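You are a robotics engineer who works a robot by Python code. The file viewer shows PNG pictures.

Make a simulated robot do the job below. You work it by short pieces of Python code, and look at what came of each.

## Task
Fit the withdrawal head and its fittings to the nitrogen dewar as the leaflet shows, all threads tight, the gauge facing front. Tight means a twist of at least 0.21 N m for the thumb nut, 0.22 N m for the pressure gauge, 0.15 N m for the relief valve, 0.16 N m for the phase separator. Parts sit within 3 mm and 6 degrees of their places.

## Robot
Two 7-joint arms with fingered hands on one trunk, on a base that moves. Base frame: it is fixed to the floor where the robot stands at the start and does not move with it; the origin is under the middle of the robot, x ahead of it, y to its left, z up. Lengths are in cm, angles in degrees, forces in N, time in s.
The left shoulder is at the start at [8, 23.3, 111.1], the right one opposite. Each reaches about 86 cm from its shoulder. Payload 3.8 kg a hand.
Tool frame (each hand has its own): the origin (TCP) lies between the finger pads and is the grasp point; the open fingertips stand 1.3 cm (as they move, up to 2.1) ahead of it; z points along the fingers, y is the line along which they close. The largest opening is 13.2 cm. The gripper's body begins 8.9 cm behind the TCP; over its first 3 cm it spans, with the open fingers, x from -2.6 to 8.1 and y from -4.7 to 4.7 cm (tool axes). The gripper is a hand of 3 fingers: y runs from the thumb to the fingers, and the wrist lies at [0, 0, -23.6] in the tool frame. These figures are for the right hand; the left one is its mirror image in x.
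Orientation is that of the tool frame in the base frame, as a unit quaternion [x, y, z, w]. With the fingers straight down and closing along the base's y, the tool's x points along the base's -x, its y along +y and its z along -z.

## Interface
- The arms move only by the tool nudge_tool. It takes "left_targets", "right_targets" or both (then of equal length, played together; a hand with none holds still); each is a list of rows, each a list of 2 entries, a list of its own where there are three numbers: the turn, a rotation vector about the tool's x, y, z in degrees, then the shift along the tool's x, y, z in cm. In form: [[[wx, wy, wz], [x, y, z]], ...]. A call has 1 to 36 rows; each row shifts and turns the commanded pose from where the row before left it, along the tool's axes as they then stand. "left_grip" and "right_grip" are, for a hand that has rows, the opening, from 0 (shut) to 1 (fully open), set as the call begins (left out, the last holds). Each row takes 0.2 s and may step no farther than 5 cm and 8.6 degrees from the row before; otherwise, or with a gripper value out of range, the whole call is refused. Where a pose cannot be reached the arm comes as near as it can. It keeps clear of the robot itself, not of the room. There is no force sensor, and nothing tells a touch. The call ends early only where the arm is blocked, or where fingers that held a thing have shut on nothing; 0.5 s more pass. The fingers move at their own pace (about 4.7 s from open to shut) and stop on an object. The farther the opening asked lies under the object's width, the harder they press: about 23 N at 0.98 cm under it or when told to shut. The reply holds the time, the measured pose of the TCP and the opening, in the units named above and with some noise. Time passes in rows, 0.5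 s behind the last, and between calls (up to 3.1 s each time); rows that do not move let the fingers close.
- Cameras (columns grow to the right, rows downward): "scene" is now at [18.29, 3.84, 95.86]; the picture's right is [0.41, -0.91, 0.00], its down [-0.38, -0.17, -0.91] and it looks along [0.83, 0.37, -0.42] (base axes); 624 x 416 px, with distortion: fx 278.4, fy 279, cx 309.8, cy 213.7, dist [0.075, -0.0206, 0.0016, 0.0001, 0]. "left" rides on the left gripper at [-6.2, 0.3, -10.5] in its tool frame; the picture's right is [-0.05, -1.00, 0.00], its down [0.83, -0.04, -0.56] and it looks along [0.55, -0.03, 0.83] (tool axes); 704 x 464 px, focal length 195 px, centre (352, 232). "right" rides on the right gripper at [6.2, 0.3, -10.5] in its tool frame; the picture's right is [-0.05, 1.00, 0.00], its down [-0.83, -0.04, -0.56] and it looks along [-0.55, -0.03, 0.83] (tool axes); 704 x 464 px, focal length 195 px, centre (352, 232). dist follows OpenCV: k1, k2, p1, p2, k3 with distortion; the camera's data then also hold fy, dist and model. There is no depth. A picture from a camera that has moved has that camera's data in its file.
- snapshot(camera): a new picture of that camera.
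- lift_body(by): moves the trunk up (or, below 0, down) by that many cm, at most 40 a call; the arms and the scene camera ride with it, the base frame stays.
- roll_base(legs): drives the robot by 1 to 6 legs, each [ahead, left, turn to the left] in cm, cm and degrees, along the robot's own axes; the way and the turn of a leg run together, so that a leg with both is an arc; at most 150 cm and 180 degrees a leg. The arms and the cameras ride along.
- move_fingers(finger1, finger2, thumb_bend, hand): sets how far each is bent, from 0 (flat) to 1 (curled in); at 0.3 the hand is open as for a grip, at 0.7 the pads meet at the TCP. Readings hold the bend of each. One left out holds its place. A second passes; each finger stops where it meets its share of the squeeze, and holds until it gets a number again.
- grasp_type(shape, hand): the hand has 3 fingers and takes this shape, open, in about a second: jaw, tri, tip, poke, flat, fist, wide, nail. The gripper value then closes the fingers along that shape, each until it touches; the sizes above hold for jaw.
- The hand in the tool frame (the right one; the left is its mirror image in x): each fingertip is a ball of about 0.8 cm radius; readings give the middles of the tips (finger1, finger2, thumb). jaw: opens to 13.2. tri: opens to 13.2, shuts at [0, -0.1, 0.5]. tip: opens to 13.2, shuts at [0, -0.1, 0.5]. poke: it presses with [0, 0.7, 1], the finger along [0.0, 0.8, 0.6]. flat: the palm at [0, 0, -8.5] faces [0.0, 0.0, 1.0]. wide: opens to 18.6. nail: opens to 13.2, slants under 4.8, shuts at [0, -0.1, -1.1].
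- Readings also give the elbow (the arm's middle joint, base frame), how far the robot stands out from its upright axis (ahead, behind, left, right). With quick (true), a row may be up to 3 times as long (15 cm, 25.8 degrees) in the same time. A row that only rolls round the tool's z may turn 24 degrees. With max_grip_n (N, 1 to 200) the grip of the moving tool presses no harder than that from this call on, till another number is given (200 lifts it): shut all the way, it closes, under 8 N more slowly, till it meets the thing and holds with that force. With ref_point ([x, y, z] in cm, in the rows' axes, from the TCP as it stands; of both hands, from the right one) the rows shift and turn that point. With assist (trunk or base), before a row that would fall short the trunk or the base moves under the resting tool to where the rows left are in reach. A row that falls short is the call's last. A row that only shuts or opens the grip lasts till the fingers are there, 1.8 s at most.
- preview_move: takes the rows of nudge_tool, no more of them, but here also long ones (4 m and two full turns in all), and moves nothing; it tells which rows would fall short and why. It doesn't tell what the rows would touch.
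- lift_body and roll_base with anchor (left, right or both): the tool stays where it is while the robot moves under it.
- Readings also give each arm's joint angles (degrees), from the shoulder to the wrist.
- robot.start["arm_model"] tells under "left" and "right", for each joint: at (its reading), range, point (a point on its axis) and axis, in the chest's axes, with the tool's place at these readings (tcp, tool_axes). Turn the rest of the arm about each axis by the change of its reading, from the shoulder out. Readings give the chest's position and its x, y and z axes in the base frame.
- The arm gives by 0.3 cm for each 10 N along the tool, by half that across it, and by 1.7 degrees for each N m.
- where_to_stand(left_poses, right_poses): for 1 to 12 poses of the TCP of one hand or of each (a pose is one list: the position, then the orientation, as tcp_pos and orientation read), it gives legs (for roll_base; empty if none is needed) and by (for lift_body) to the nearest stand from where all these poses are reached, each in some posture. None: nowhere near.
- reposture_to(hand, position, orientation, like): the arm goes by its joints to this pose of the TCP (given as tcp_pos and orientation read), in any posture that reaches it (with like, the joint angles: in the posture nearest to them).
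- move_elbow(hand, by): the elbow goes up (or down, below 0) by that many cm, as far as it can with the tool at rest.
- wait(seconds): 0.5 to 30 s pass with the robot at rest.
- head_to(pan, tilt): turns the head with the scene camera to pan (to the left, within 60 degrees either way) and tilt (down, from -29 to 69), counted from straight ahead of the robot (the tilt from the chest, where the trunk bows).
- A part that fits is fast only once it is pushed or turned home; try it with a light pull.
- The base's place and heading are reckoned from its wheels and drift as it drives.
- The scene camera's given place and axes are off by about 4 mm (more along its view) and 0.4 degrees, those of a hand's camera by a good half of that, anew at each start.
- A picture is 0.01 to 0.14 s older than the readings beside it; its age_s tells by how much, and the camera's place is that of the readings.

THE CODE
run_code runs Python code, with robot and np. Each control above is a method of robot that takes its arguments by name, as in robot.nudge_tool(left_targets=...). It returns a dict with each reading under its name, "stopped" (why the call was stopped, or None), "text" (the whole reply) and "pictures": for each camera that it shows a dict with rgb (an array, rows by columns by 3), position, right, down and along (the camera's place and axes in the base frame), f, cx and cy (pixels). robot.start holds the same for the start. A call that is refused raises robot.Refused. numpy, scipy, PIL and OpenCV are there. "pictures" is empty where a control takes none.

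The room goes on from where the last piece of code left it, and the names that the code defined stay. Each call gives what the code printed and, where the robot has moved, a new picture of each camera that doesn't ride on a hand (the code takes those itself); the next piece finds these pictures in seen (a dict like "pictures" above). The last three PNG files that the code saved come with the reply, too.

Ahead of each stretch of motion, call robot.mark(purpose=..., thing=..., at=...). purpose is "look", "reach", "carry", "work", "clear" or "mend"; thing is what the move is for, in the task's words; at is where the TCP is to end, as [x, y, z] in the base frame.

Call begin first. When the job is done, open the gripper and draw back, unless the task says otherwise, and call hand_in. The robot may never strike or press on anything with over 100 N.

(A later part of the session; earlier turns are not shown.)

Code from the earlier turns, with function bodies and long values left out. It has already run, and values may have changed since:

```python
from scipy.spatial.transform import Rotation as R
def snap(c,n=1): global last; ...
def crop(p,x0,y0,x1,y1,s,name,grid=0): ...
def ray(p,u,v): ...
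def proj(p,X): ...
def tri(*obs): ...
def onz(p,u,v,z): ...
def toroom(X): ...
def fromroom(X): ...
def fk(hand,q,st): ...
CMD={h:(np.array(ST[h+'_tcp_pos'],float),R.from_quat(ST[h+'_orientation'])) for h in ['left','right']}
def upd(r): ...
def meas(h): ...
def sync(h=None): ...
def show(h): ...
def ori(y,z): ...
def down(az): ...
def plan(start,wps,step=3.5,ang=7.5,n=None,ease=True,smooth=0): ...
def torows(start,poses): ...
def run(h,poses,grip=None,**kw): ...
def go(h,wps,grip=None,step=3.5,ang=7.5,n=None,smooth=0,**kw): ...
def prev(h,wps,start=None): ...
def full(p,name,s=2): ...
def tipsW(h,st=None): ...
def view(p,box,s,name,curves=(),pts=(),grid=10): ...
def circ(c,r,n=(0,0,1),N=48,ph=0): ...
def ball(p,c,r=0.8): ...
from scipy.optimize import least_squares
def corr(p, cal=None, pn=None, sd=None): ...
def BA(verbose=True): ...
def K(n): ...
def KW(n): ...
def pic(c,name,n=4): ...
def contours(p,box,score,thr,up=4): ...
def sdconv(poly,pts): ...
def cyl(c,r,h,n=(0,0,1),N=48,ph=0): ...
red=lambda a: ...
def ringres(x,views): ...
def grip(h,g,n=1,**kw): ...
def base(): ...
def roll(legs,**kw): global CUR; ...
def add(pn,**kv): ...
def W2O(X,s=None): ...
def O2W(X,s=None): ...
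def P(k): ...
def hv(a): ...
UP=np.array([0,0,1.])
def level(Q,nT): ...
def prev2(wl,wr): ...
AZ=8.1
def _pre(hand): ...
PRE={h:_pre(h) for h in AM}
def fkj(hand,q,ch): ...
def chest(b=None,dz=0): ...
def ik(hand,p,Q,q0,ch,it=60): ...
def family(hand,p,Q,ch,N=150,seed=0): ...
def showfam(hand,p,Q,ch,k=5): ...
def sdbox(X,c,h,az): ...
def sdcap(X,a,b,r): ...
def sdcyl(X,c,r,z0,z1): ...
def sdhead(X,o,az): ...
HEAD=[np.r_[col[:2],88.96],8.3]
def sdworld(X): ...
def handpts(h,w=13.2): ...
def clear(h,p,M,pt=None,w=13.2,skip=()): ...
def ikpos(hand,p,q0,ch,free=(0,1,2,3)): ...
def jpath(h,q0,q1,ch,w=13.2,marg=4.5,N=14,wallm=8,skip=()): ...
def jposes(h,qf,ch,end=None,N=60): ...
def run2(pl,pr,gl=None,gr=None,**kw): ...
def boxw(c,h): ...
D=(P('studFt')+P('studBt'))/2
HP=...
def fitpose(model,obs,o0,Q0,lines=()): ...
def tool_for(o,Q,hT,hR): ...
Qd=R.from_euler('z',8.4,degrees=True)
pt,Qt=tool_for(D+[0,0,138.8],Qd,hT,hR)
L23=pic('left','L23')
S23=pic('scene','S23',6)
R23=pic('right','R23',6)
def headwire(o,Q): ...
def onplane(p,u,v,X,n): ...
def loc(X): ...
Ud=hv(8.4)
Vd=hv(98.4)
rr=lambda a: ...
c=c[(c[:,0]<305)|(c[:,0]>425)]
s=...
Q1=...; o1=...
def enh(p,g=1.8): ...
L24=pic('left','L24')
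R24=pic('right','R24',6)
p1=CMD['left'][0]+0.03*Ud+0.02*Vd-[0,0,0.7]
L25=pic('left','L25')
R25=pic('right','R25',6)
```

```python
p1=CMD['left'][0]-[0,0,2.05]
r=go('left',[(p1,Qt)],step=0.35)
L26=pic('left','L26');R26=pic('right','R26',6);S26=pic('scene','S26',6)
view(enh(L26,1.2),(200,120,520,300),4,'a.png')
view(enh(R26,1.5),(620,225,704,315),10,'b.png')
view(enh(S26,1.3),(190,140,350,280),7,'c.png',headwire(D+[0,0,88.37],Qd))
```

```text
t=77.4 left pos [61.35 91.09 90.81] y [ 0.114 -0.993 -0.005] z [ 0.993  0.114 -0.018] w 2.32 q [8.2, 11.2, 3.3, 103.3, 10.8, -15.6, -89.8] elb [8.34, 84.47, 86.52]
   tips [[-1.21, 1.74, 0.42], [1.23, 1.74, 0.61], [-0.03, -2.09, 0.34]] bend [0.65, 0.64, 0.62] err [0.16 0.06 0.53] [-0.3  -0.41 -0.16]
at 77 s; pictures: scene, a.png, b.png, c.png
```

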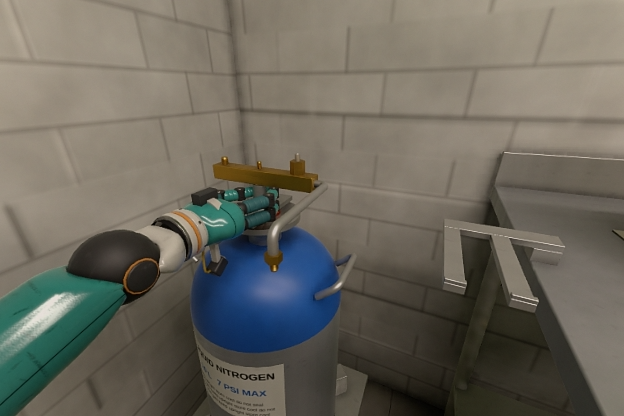

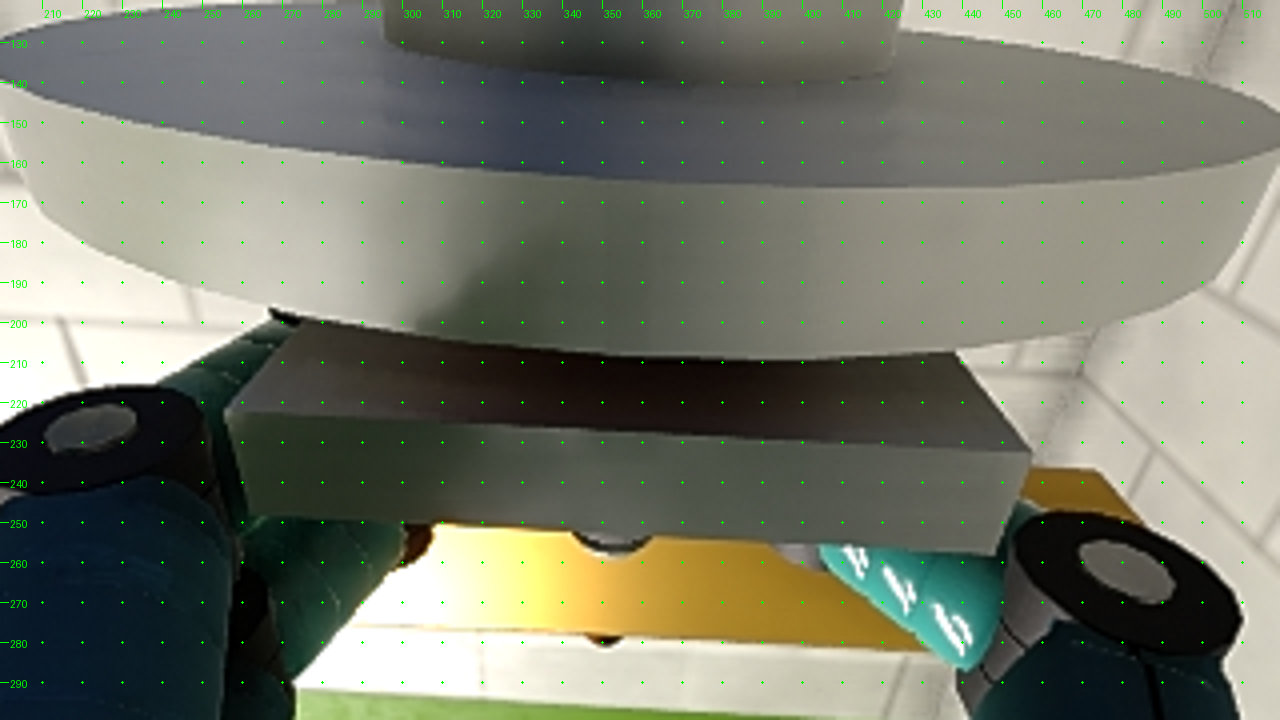

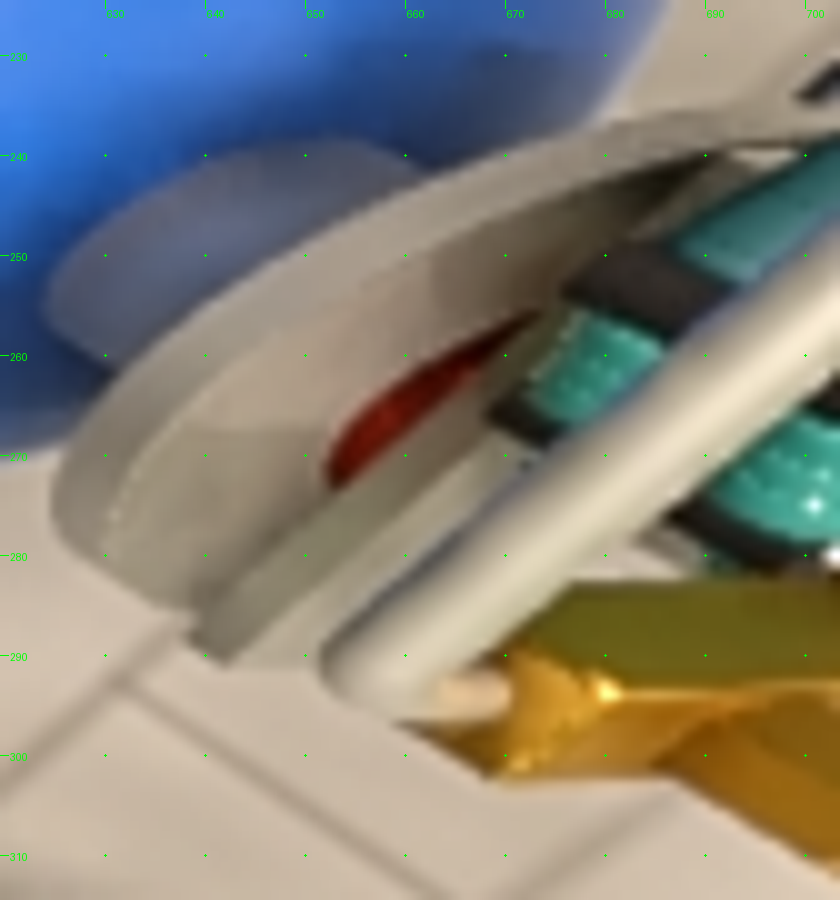

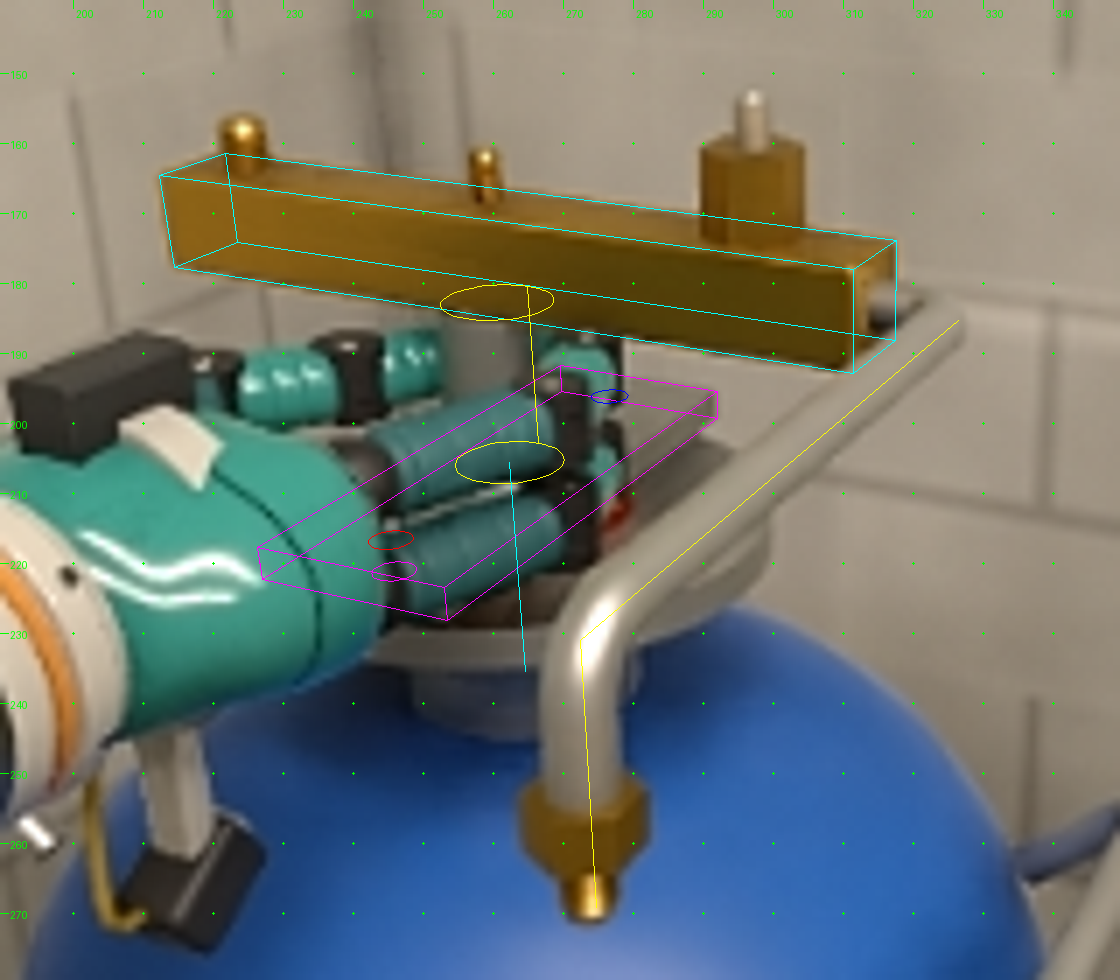

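```python
p0=CMD['left'][0]+[0,0,0.35]
robot.mark(purpose='clear',thing='withdrawal head',at=(p0-13*Ud+[0,0,4]).tolist())
poses=[[p0,Qt]]*5+plan((p0,Qt),[(p0-5*Ud,Qt),(p0-9*Ud+[0,0,1.5],Qt),(p0-13*Ud+[0,0,4],Qt)],2.2,smooth=1)
r=run('left',poses,grip=4.8/13.2);show('left')
HEAD[0]=D+[0,0,88.35];HEAD[1]=8.4
L27=pic('left','L27');S27=pic('scene','S27',6)
view(enh(L27,1.2),(200,40,500,230),5,'a.png',headwire(HEAD[0],Qd))
view(enh(S27,1.3),(190,140,350,280),8,'b.png')
def tilt(Q,axis,deg): return R.from_rotvec(np.array(axis)*deg,degrees=True)*Q
TG={'nutL':(np.r_[P('nutL')[:2],87.5],down(98)),'nutR':(np.r_[P('nutR')[:2],87.5],down(98)),'wheel':(W2O([67,18,88.5]),down(98)),
'sF':(D-5*Ud+[0,0,90],tilt(down(98.4),Vd,-15)),'sB':(D+5*Ud+[0,0,90],tilt(down(98.4),Vd,15)),'g':(D+7*Vd+[0,0,104],down(188)),'w':(D-7*Vd+[0,0,101],down(98)),'over':(D+5*Ud+[0,0,102],down(98))}
r=robot.where_to_stand(right_poses=[[*map(float,p),*map(float,Q.as_quat())] for p,Q in TG.values()]);print(r['text'])
for u0,v0,ps in[(28,62,20),(31,64,20),(31,68,20),(29,66,30),(33,70,10)]:
    b=np.r_[W2O(fromroom([u0,v0,0]))[:2],8.2+ps];c=chest(b);sh=fkj('right',np.array([70,40,-50,60,90,-80,0.]),c)[2][1]
    print((u0,v0,ps),toroom(sh),{k:round(float(np.linalg.norm(p+Q.apply([0,0,-23.6])-sh))) for k,(p,Q) in TG.items()})
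```

```text
t=81.1 left pos [48.64 89.28 94.75] y [ 0.116 -0.993 -0.01 ] z [ 0.993  0.116 -0.028] w 4.81 q [-12.1, 11.1, 3.1, 130.1, 12.3, -22.4, -89.7] elb [-3.5, 82.57, 87.35]
   tips [[-1.25, 3.12, 0.59], [1.15, 3.23, 0.5], [0.07, -3.3, 0.39]] bend [0.56, 0.56, 0.55] err [0.31 0.14 0.12] [-0.09  0.17 -0.08]
legs: [[7.5, 0.0, 0.0], [0.0, 0.0, 60.0]]
by: -10.0
(28, 62, 20) [ 39.14  41.08 119.  ] {'nutL': 36, 'nutR': 50, 'wheel': 44, 'sF': 47, 'sB': 62, 'g': 60, 'w': 49, 'over': 57}
(31, 64, 20) [ 42.13  43.09 119.  ] {'nutL': 36, 'nutR': 50, 'wheel': 44, 'sF': 44, 'sB': 58, 'g': 56, 'w': 45, 'over': 54}
(31, 68, 20) [ 42.11  47.09 119.  ] {'nutL': 39, 'nutR': 54, 'wheel': 47, 'sF': 41, 'sB': 56, 'g': 53, 'w': 43, 'over': 51}
(29, 66, 30) [ 43.67  47.28 119.  ] {'nutL': 39, 'nutR': 53, 'wheel': 46, 'sF': 40, 'sB': 54, 'g': 52, 'w': 41, 'over': 50}
(33, 70, 10) [ 40.23  47.55 119.  ] {'nutL': 41, 'nutR': 55, 'wheel': 49, 'sF': 41, 'sB': 57, 'g': 54, 'w': 44, 'over': 52}
at 81 s; pictures: scene, a.png, b.png
```

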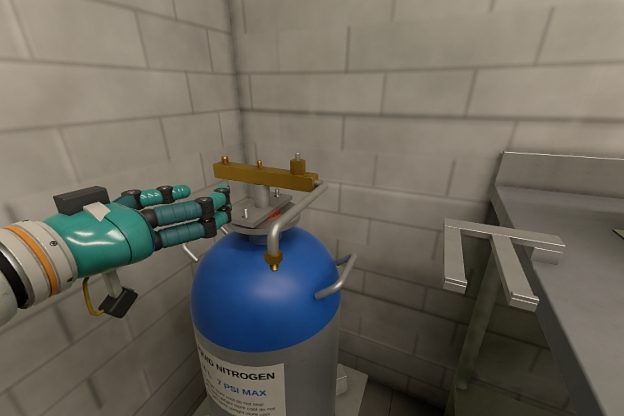

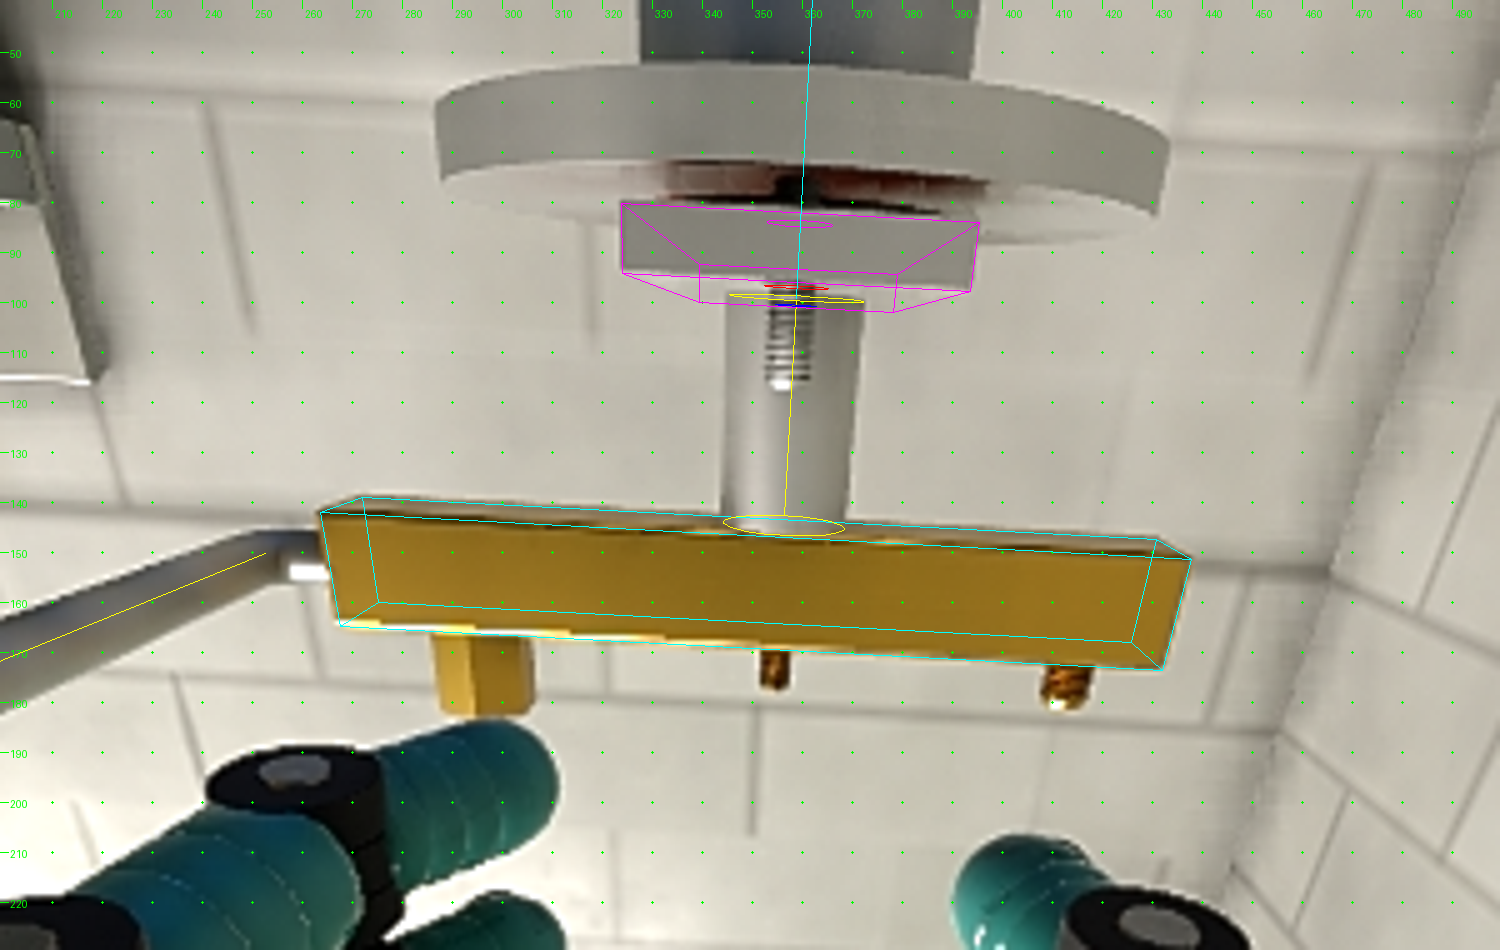

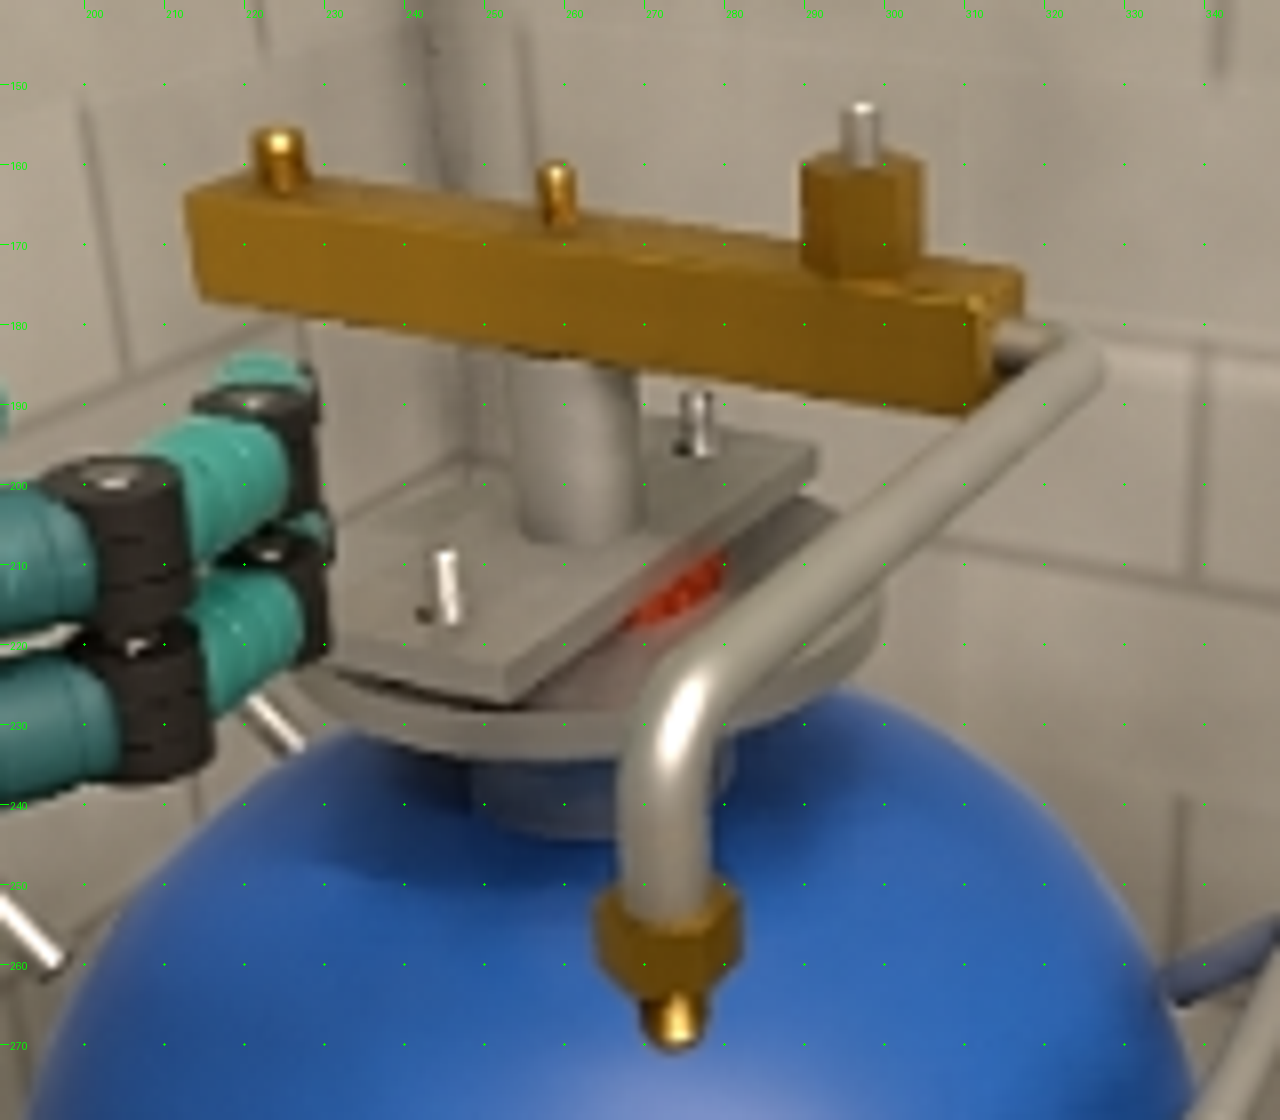

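```python
TG['mid']=(W2O(fromroom([70,45,101])),down(98));TG['sep']=(np.r_[P('sep')[:2],89],ori(hv(30),hv(-60)-UP*.6))
for u0,v0,ps in[(29,66,30),(28,62,40),(27,59,50)]:
    b=np.r_[W2O(fromroom([u0,v0,0]))[:2],8.2+ps];c=chest(b);print(u0,v0,ps)
    for k,(p,Q) in TG.items():
        F=family('right',p,Q,c,N=60);F=F[F[:,5]<0] if len(F) else F
        if not len(F):print('  ',k,'none');continue
        rg=PRE['right'][7];m=np.minimum(F[:,:6]-rg[:6,0],rg[:6,1]-F[:,:6]).min(1);x=F[m.argmax()]
        print('  ',k,x[:7].round(),'elb',toroom(x[7:10]).round(),'m',m.max().round())
```

```text
29 66 30
   nutL [-53.  47.  56. 114.  75. -93. -84.] elb [ 33.  15. 111.] m 13.0
   nutR [ -48.   54.   61.   76.   74.  -92. -116.] elb [ 38.  14. 111.] m 18.0
   wheel [-48.  58.  55.  94.  78. -91. -93.] elb [ 40.  14. 112.] m 18.0
   sF [ 96.  40. -91. 112.  76. -80.  34.] elb [ 75.  56. 122.] m 32.0
   sB [ 100.   41. -104.   70.  124.  -72.  -21.] elb [ 75.  56. 124.] m 40.0
   g [ 133.   31. -125.   79.  142.  -63. -102.] elb [ 66.  62. 139.] m 22.0
   w [ 99.  61. -80. 109. 101. -84.   8.] elb [ 75.  45. 127.] m 31.0
   over [ 99.  48. -78.  86. 100. -89.  -1.] elb [ 75.  52. 126.] m 26.0
   mid [-40.  99.  53. 133. 103. -87. -20.] elb [ 58.  19. 125.] m 11.0
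   sep [-34.  28.  50. 115.  -3. -75. -23.] elb [33. 22. 97.] m 29.0
28 62 40
   nutL [ 63.  51. 129. 119. -74. -95. 148.] elb [ 76.  42. 110.] m 18.0
   nutR [ -49.   38.   74.   84.   66. -100. -116.] elb [ 38.  14. 107.] m 15.0
   wheel [ 61.  58. 127. 101. -76. -93. 161.] elb [ 76.  38. 111.] m 20.0
   sF [ 95.  46. -91. 112.  77. -80.  37.] elb [ 76.  57. 122.] m 32.0
   sB [  98.   50. -103.   73.  123.  -71.  -17.] elb [ 77.  55. 124.] m 41.0
   g [ 98.  43. -70.  80.  97. -96. -82.] elb [ 75.  59. 124.] m 19.0
   w [101.  69. -85. 111. 103. -82.  12.] elb [ 77.  45. 128.] m 33.0
   over [ 96.  56. -76.  88. 100. -90.   2.] elb [ 77.  52. 125.] m 25.0
   mid [-42.  90.  58. 138. 102. -94. -12.] elb [ 62.  17. 122.] m 6.0
   sep [-41.  18.  55. 121.  -4. -76. -21.] elb [33. 21. 98.] m 23.0
27 59 50
   nutL [  -9.  131. -105.  123. -112.  -29.  151.] elb [ 69.  30. 137.] m 16.0
   nutR [ -23.  109. -112.   87. -115.  -56.  160.] elb [ 69.  23. 127.] m 35.0
   wheel [  43.   59.  134.  103.  -70. -103.  161.] elb [ 76.  38. 107.] m 12.0
   sF [ 94.  55. -93. 114.  77. -79.  41.] elb [ 78.  58. 123.] m 30.0
   sB [ 88.  61. -91.  78. 115. -74. -11.] elb [ 79.  54. 122.] m 41.0
   g [ 113.   54. -100.   83.  114.  -79.  -83.] elb [ 75.  59. 132.] m 36.0
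   w [106.  79. -94. 114. 105. -78.  14.] elb [ 78.  46. 130.] m 30.0
   over [ 97.  67. -82.  91. 103. -87.   5.] elb [ 78.  52. 127.] m 28.0
   mid [ -45.   78.   65.  142.  101. -100.   -7.] elb [ 64.  17. 119.] m 2.0
   sep [  14.  116. -118.  123.    7.  -60.  113.] elb [ 70.  25. 129.] m 21.0
at 81 s; pictures: none, as the robot has not moved
```

```python
def intool(q,u,v,x):
    h=q['cam'];p=np.array(q['st'][h+'_tcp_pos']);Q=R.from_quat(q['st'][h+'_orientation']);o,d=ray(q,u,v);o=Q.inv().apply(o-p);d=Q.inv().apply(d);return (o+d*(x-o[0])/d[0]).round(2)
print('w2.35 mid',intool(K('L20'),222,226,-2.3),intool(K('L20'),482,263,-1.05))
print('w4.7 mid',intool(K('L16'),197.5,230,-2.3),intool(K('L16'),499,267,-1.05),'dist',intool(K('L16'),259.5,194,-2.1),intool(K('L16'),429,224.5,-.9))
print('w7.9 mid',intool(K('L1'),173,235,-2.3),intool(K('L1'),520,273,-1.05),'dist',intool(K('L1'),229,194,-2.1),intool(K('L1'),454,227,-.9))
print('w13 mid',intool(K('L0'),171,236,-2.3),intool(K('L0'),508,271,-1.05),'dist',intool(K('L0'),197,195,-2.1),intool(K('L0'),493,228,-.9))
BV=np.r_[W2O(fromroom([30.5,66,0]))[:2],8.2+22]
def virt(p,Q,b=None):
    b=BV if b is None else b;b0=base();Z=R.from_euler('z',b0[2]-b[2],degrees=True)
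    return Z.apply(np.array(p)-[b[0],b[1],0])+[b0[0],b0[1],0],Z*Q
park=(W2O(fromroom([53,99,99])),ori(-hv(AZ+90+8),hv(AZ+8)))
print('park now',toroom(virt(*park)[0]))
showfam('left',*park,chest(BV))
up=lambda k,z:(np.r_[TG[k][0][:2],z],TG[k][1])
seq=[TG['mid'],up('sF',101),TG['sF'],up('sF',101),TG['mid'],up('nutL',98),TG['nutL'],up('nutL',98),TG['mid'],up('sB',101),TG['sB'],up('sB',102),TG['g'],TG['mid'],up('wheel',98),TG['wheel']]
r=prev2([virt(*park)]*len(seq),[virt(*s) for s in seq])
```

```text
w2.35 mid [-2.3   4.22 -4.89] [-1.05 -4.88 -4.68]
w4.7 mid [-2.3   4.8  -5.16] [-1.05 -5.32 -4.9 ] dist [-2.1   4.24 -1.9 ] [-0.9  -3.78 -1.87]
w7.9 mid [-2.3   5.44 -5.14] [-1.05 -5.96 -4.82] dist [-2.1   5.65 -1.7 ] [-0.9  -5.   -1.62]
w13 mid [-2.3   5.17 -5.42] [-1.05 -5.62 -4.99] dist [-2.1   6.55 -2.25] [-0.9  -7.07 -1.84]
park now [48.87 74.02 99.  ]
   none
left hand would fall short: row 1, 2, 3, 4, 5, 6, 7, 8, 9, 10, 11, 12, 13, 14, 15, 16 (row 1: joint 4 at its end (1 is at the shoulder); short by 4.0 cm and 4.0 degrees; another posture of the arm reaches the last pose; with assist the robot looks for a place from which the rows are in reach)
right hand would fall short: row 8 (row 8: joint 2 at its end (1 is at the shoulder); short by 0.3 cm and 0.0 degrees; another posture of the arm reaches the last pose; with assist the robot looks for a place from which the rows are in reach)
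left fingertips at the last pose, as now bent (base frame): [[38.7, 76.9, 97.8], [38.6, 76.9, 100.2], [39.1, 83.4, 99.0]]
right fingertips at the last pose, as now bent (base frame): [[31.6, -8.3, 88.0], [33.9, -8.9, 88.0], [31.2, -14.7, 88.0]]
at 81 s; pictures: scene
```

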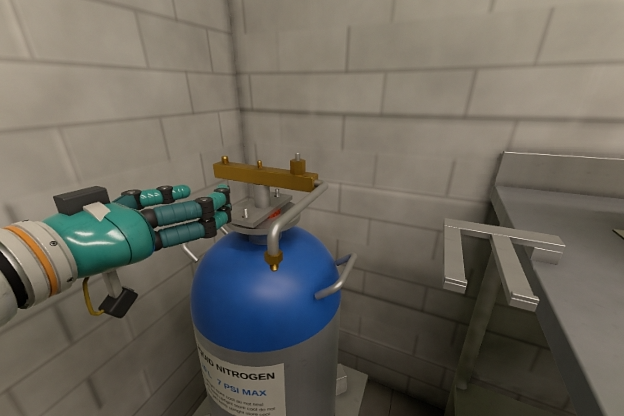

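```python
def handpts(h,w=13.2):
    s=-1 if h=='left' else 1;W=[0,2.35,4.7,7.9,13.2];I=lambda v:np.interp(w,W,v);S=[]
    F=[(w/2+.75,.5,.8),(I([2.2,3.2,4.24,5.65,6.9]),-1.8,.92),(I([3.7,4.22,4.8,5.44,5.3]),-5.1,1.15),(2.3,-10,1.2)]
    T=[(-w/2-.9,.4,.88),(-I([1.8,2.8,3.78,5,7.1]),-1.8,.92),(-I([4.4,4.88,5.32,5.96,5.7]),-4.8,1.1),(-2.5,-10,1.2)]
    for x,C in[(1.2,F),(-1.2,F),(0,T)]:
        C=np.array(C)
        for i in range(3):
            for f in(0,.33,.67): S.append([x,*(C[i]+f*(C[i+1]-C[i]))])
    S+=[[0,1.8,-12,3],[0,-1.8,-12,3],[0,0,-15,3.8],[0,0,-18,4],[0,0,-23.6,4.7],[s*6.4,0,-10.8,1.8],[s*7.5,0,-12.8,1.8],[-s*4,0,-10.5,1.3],[-s*4,0,-13.5,1.3]]
    return np.array(S)
for lean in(0,10,15,20,25):
    for zt in(89.85,91.2):
      for w in(2.4,3.7):
        ok=[]
        for ph in range(-70,71,2):
            Q=R.from_euler('z',ph,degrees=True)*tilt(down(98.4),Vd,-lean);p=D-5*Ud+[0,0,zt-.45]-Q.apply([0,0,.45])
            if clear('right',p,Q.as_matrix(),None,w,skip=('plate','studs','flange'))[0]>=0.15:ok.append(ph)
        print(lean,zt,w,(min(ok),max(ok)),end=' | ')
    print()
park=(W2O(fromroom([56,101,96])),ori(-hv(AZ+90+5),hv(AZ+5)))
rz=lambda s,a:(s[0],R.from_euler('z',a,degrees=True)*s[1])
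for cand in[(32,68,15),(31,67,18),(29,68,20)]:
    BV=np.r_[W2O(fromroom([cand[0],cand[1],0]))[:2],8.2+cand[2]];print(cand,'park now',toroom(virt(*park)[0]))
    seq=[TG['mid'],up('sB',101),TG['sB'],rz(TG['sB'],40),rz(TG['sB'],-40),up('sB',102),TG['mid'],up('nutL',98),TG['nutL'],up('nutL',98),TG['mid'],up('sF',101),rz(TG['sF'],40),rz(TG['sF'],-40),TG['g']]
    r=prev2([virt(*park)]*len(seq),[virt(*s) for s in seq])
```

```text
0 89.85 2.4 (-18, 30) | 0 89.85 3.7 (-16, 28) | 0 91.2 2.4 (-22, 38) | 0 91.2 3.7 (-20, 34) | 
10 89.85 2.4 (-32, 40) | 10 89.85 3.7 (-30, 38) | 10 91.2 2.4 (-36, 46) | 10 91.2 3.7 (-30, 42) | 
15 89.85 2.4 (-38, 44) | 15 89.85 3.7 (-36, 42) | 15 91.2 2.4 (-42, 50) | 15 91.2 3.7 (-36, 46) | 
20 89.85 2.4 (-44, 48) | 20 89.85 3.7 (-40, 46) | 20 91.2 2.4 (-48, 52) | 20 91.2 3.7 (-40, 50) | 
25 89.85 2.4 (-50, 52) | 25 89.85 3.7 (-44, 50) | 25 91.2 2.4 (-52, 54) | 25 91.2 3.7 (-42, 52) | 
(32, 68, 15) park now [47.35 77.51 96.  ]
every row is in reach
left fingertips at the last pose, as now bent (base frame): [[36.9, 80.2, 94.8], [36.8, 80.2, 97.2], [36.9, 86.7, 96.0]]
right fingertips at the last pose, as now bent (base frame): [[49.1, 67.6, 103.4], [49.4, 70.0, 103.4], [55.4, 68.0, 103.4]]
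(31, 67, 18) park now [49.92 76.47 96.  ]
every row is in reach
left fingertips at the last pose, as now bent (base frame): [[39.4, 79.5, 94.8], [39.3, 79.5, 97.2], [39.8, 86.0, 96.0]]
right fingertips at the last pose, as now bent (base frame): [[50.9, 66.3, 103.4], [51.3, 68.6, 103.4], [57.2, 66.4, 103.4]]
(29, 68, 20) park now [52.31 73.65 96.  ]
every row is in reach
left fingertips at the last pose, as now bent (base frame): [[42.1, 77.0, 94.8], [42.0, 77.0, 97.2], [42.7, 83.5, 96.0]]
right fingertips at the last pose, as now bent (base frame): [[53.1, 63.4, 103.4], [53.6, 65.7, 103.4], [59.4, 63.3, 103.4]]
at 81 s; pictures: scene
```

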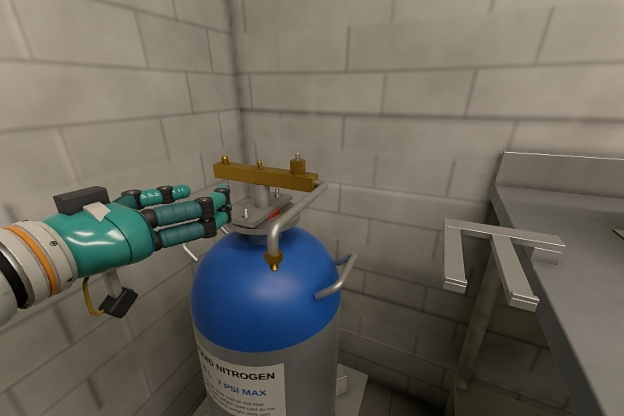

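```python
BV=np.r_[W2O(fromroom([30.5,67.5,0]))[:2],8.2+18]
LEAN=15;nT=np.array([0,0.09,0.47])
Qn=tilt(down(98.4),Vd,-LEAN)
Pn=np.r_[P('nutR')[:2],87.12]-Qn.apply(nT)
robot.mark(purpose='reach',thing='thumb nut',at=Pn.tolist())
r=run2(plan(CMD['left'],[virt(*park)],1.0),plan(CMD['right'],[(Pn+[-1,1,8],Qn),(Pn+[0,0,2.5],Qn)],3.2,smooth=1),gr=4.2/13.2)
R28=pic('right','R28')
nt=np.r_[P('nutR')[:2],87.5]
view(R28,(240,120,470,330),5,'a.png',[circ(nt,1.38),circ(nt-[0,0,1.15],1.38)],[nt,P('sep')])
full(R28,'b.png')
```

```text
t=84.0 left pos [39.44 82.19 95.79] y [-0.088 -0.996  0.003] z [ 0.996 -0.088 -0.004] w 4.81 q [-30.1, 22.5, -5.0, 142.4, 16.6, -10.8, -88.2] elb [-13.89, 86.03, 93.25]
   tips [[-1.25, 3.12, 0.59], [1.15, 3.23, 0.5], [0.07, -3.3, 0.39]] bend [0.56, 0.56, 0.55] err [ 0.1   0.16 -0.21] [-0.15  0.25 -0.12]
t=84.0 right pos [63.18  7.26 90.07] y [-0.147  0.989 -0.001] z [ 0.258  0.037 -0.966] w 4.17 q [58.7, 93.6, -66.8, 87.6, 96.8, -56.6, -81.4] elb [28.86, 1.27, 122.1]
   tips [[1.22, 2.9, 0.58], [-1.26, 2.89, 0.56], [0.09, -3.04, 0.4]] bend [0.57, 0.57, 0.58] err [ 0.23  0.03 -0.  ] [-0.06 -0.1   0.03]
at 84 s; pictures: scene, a.png, b.png
```

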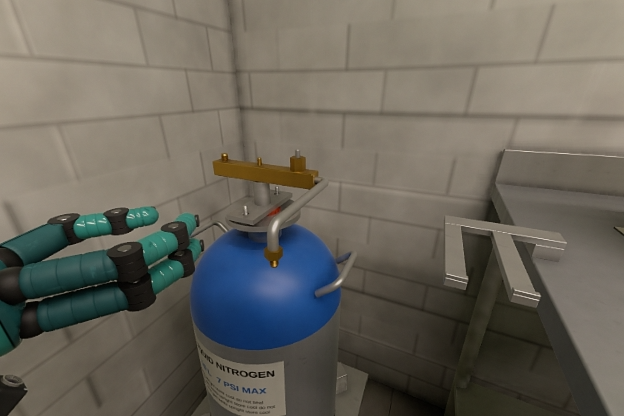

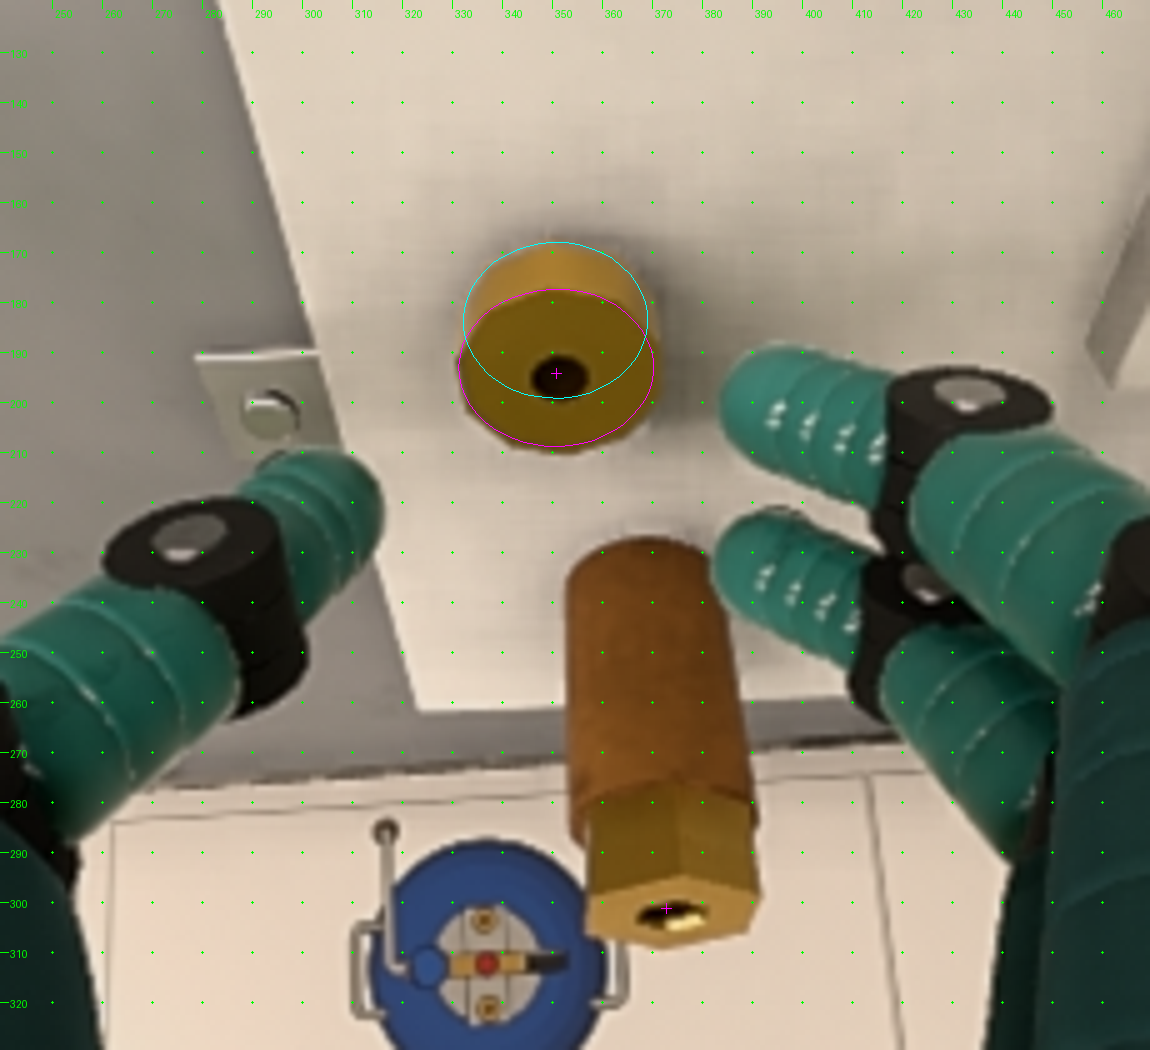

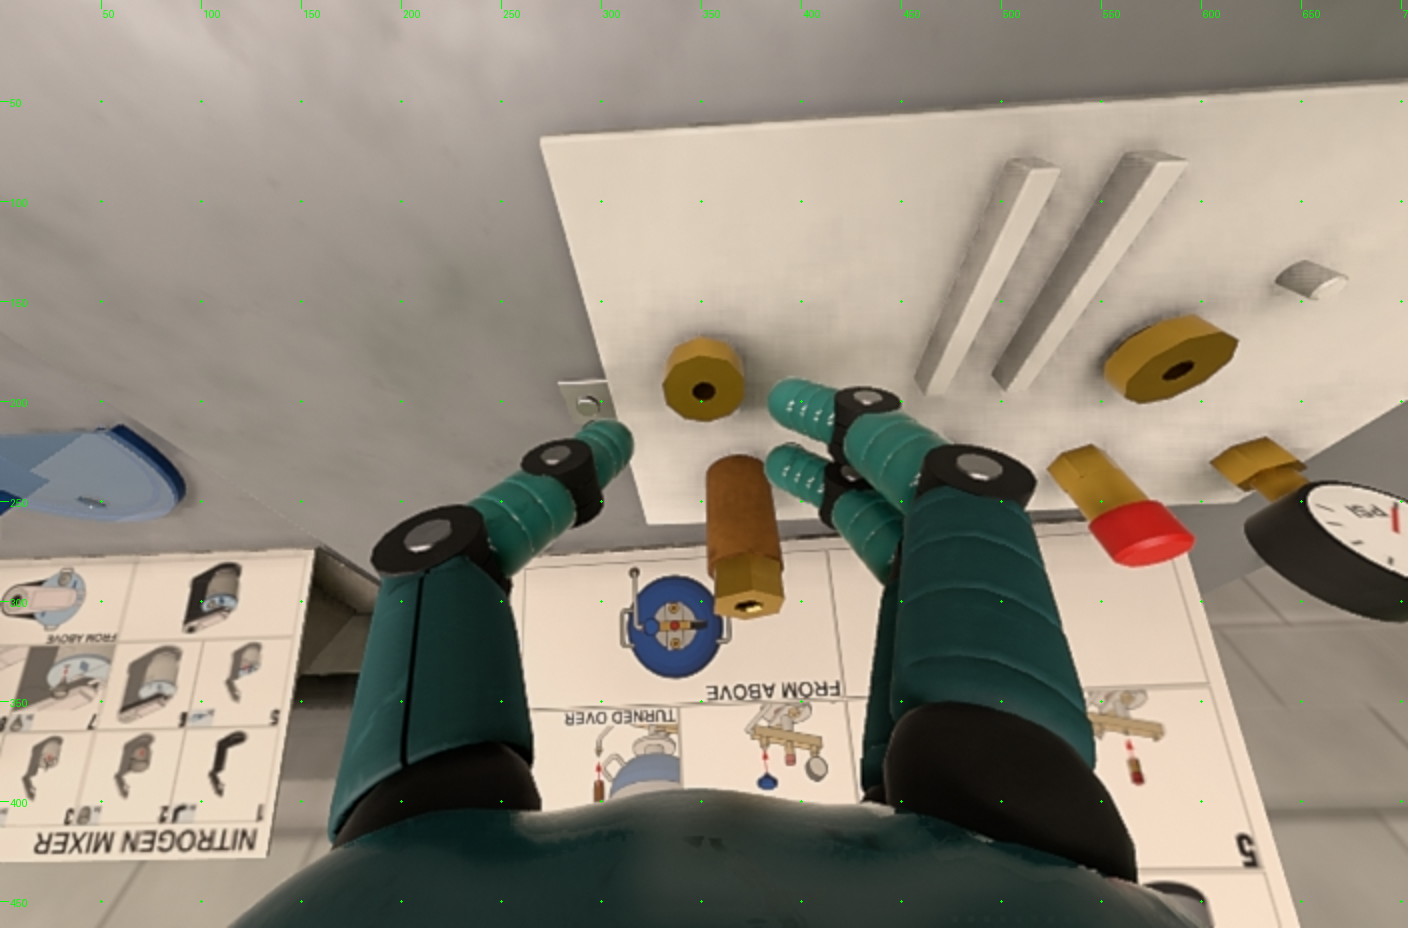

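```python
add('R28',nutR=(351.4,195),sep=(374,302.6),trayFR=(269.7,69.3,1),trayBR=(322.6,261.8),nutL=(588.7,185.3,1))
BA(['nutR','sep','nutL','trayFR'])
def bias(h): return meas(h)[0]-CMD[h][0]
c=onz(K('R28'),351.4,195,P('nutR')[2]);print(c,P('nutR'))
Pn=np.r_[c[:2],87.1]-Qn.apply(nT)-[0.17,0.03,0]
r=go('right',[(Pn,Qn)],step=0.9)
R29=pic('right','R29')
r=grip('right',0,n=1,max_grip_n=12)
R30=pic('right','R30')
view(R29,(270,160,430,280),7,'a.png');view(R30,(270,160,430,280),7,'b.png')
print(tipsW('right'))
```

```text
res L6 gaugeC [ 1.  -0.1]
  res R12 studFt [1.1 0. ]
cost 56.3
scene [ 0.35 -0.21  0.42  0.15  0.41  0.07] +- [0.09 0.09 0.06 0.11 0.1  0.07]
left [ 0.04  0.05  0.52 -0.27 -0.05 -0.13] +- [0.04 0.04 0.03 0.08 0.08 0.07]
right [ 0.07 -0.03  0.04  0.33  0.19 -0.13] +- [0.04 0.05 0.05 0.1  0.06 0.06]
stand 1 [-0.37 -0.41 -0.32] +- [0.07 0.1  0.09]
trayFR [56.16  1.89 85.84] +- [0.05 0.05 0.05]
nutR [62.47  6.66 87.49] +- [0.06 0.05 0.05]
nutL [60.2  22.91 87.49] +- [0.04 0.04 0.05]
sep [68.74  8.97 92.68] +- [0.07 0.05 0.05]
[63.09  7.38 87.49] [63.097  7.378 87.49 ]
t=85.2 right pos [62.84  7.05 87.63] y [-0.144  0.99  -0.003] z [ 0.26   0.035 -0.965] w 4.18 q [56.3, 92.2, -67.5, 87.2, 95.7, -53.4, -81.0] elb [29.29, 1.27, 120.79]
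   tips [[1.22, 2.9, 0.58], [-1.26, 2.89, 0.56], [0.09, -3.04, 0.4]] bend [0.57, 0.57, 0.58] err [ 0.03 -0.19  0.08] [-0.15 -0.22 -0.1 ]
t=87.0 right pos [62.81  7.03 87.61] y [-0.144  0.99  -0.003] z [ 0.258  0.035 -0.966] w 2.2 q [56.3, 92.2, -67.5, 87.2, 95.7, -53.4, -81.0] elb [29.37, 1.35, 121.15]
   tips [[1.24, 1.74, 0.52], [-1.24, 2.12, 0.48], [-0.06, -1.75, 0.47]] bend [0.64, 0.62, 0.64] err [-0.   -0.21  0.06] [-0.16 -0.1  -0.1 ]
[[61.508  8.596 86.78 ]
 [63.812  9.318 87.463]
 [63.241  5.323 87.177]]
at 87 s; pictures: scene, a.png, b.png
```

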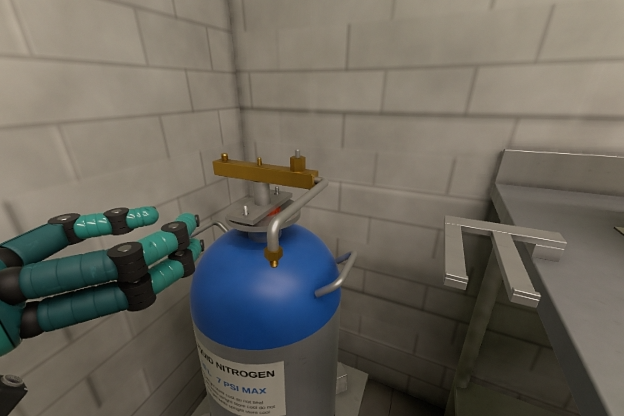

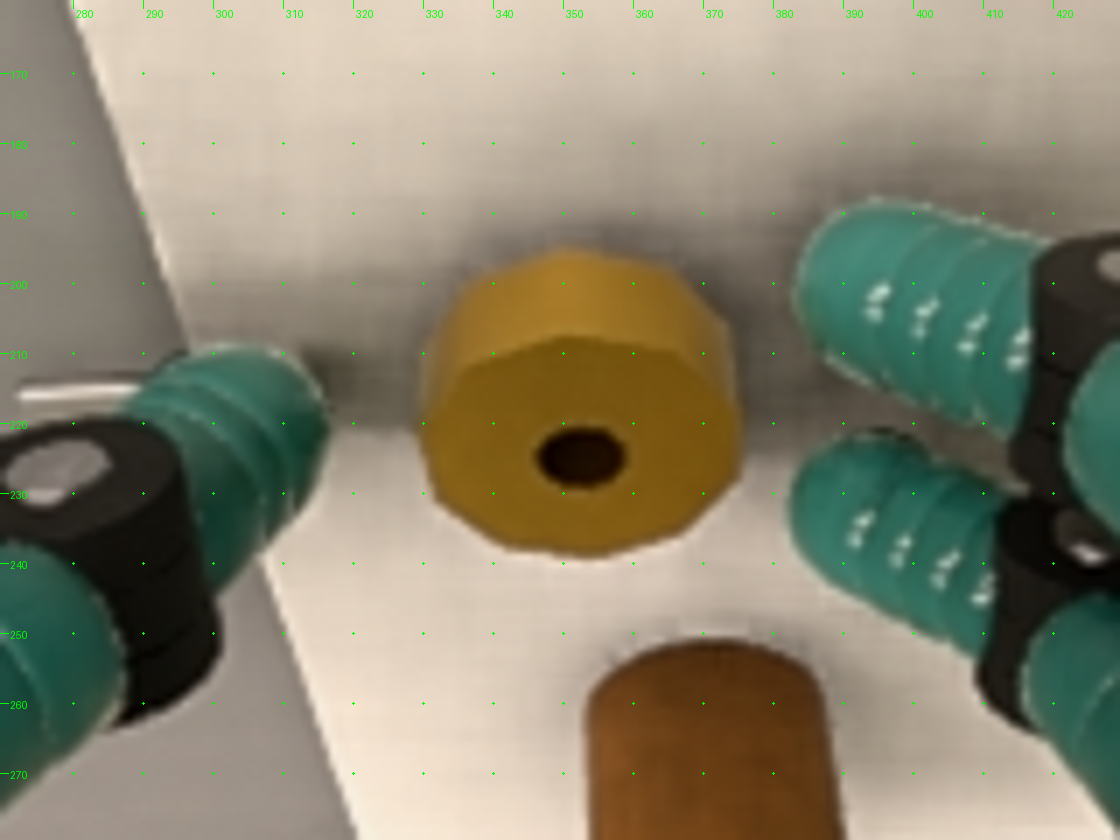

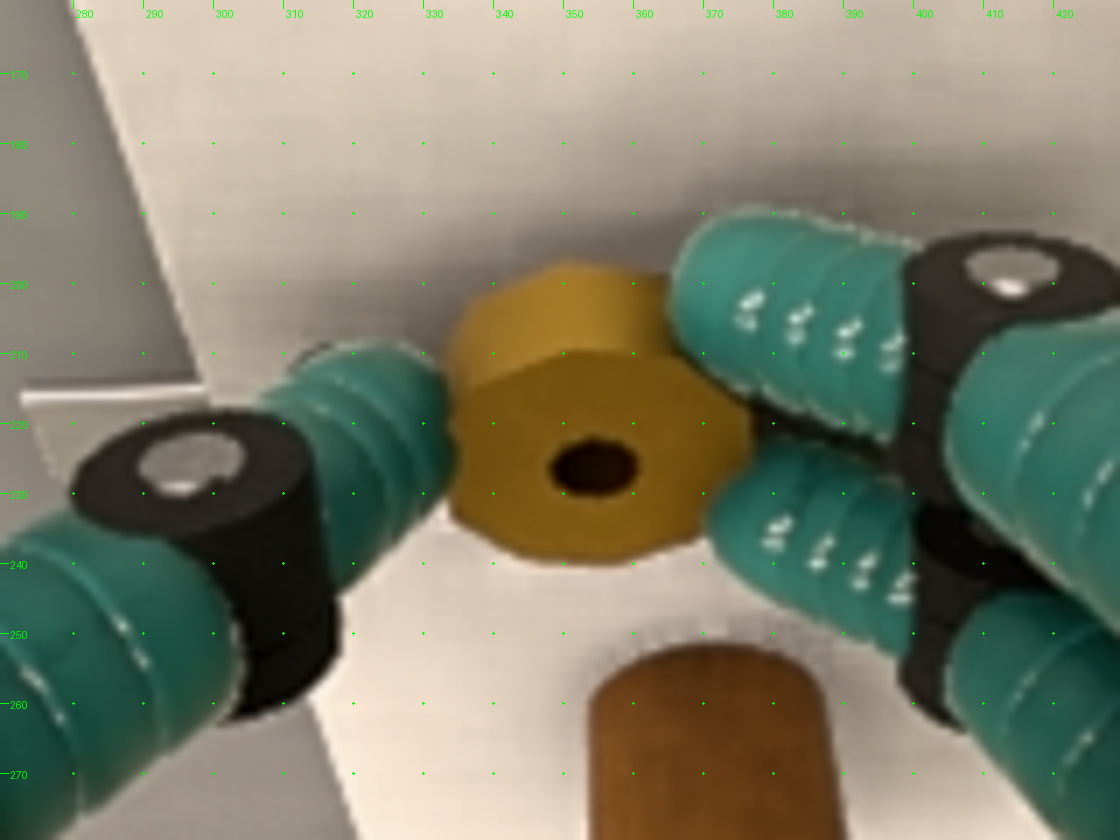

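```python
robot.mark(purpose='carry',thing='thumb nut',at=(D-5*Ud+[0,0,91]).tolist())
pv,Qv=virt(D-5.5*Ud-2*Vd+[0,0,102],R.from_euler('z',35,degrees=True)*Qn);print(toroom(pv))
r=go('right',[(Pn+[-0.3,0,6],Qn),(Pn+[-3,5,12.5],Qn),(pv,Qv)],step=3.5,smooth=1)
R31=pic('right','R31');S31=pic('scene','S31',6)
view(R31,(270,160,430,280),7,'a.png')
print(proj(S31,meas('right')[0]))
```

```text
[ 55.09  51.35 102.  ]
t=91.3 right pos [ 47.4   58.42 101.87] y [-0.427  0.904  0.   ] z [ 0.237  0.112 -0.965] w 2.07 q [94.2, 40.6, -66.2, 117.6, 81.3, -91.5, -10.9] elb [46.8, 26.44, 122.46]
   tips [[1.24, 1.74, 0.52], [-1.24, 2.12, 0.48], [-0.01, -1.83, 0.44]] bend [0.64, 0.62, 0.65] err [-0.11 -0.02 -0.13] [ 0.09 -0.18 -0.1 ]
[[515.006 189.078]]
at 91 s; pictures: scene, a.png
```

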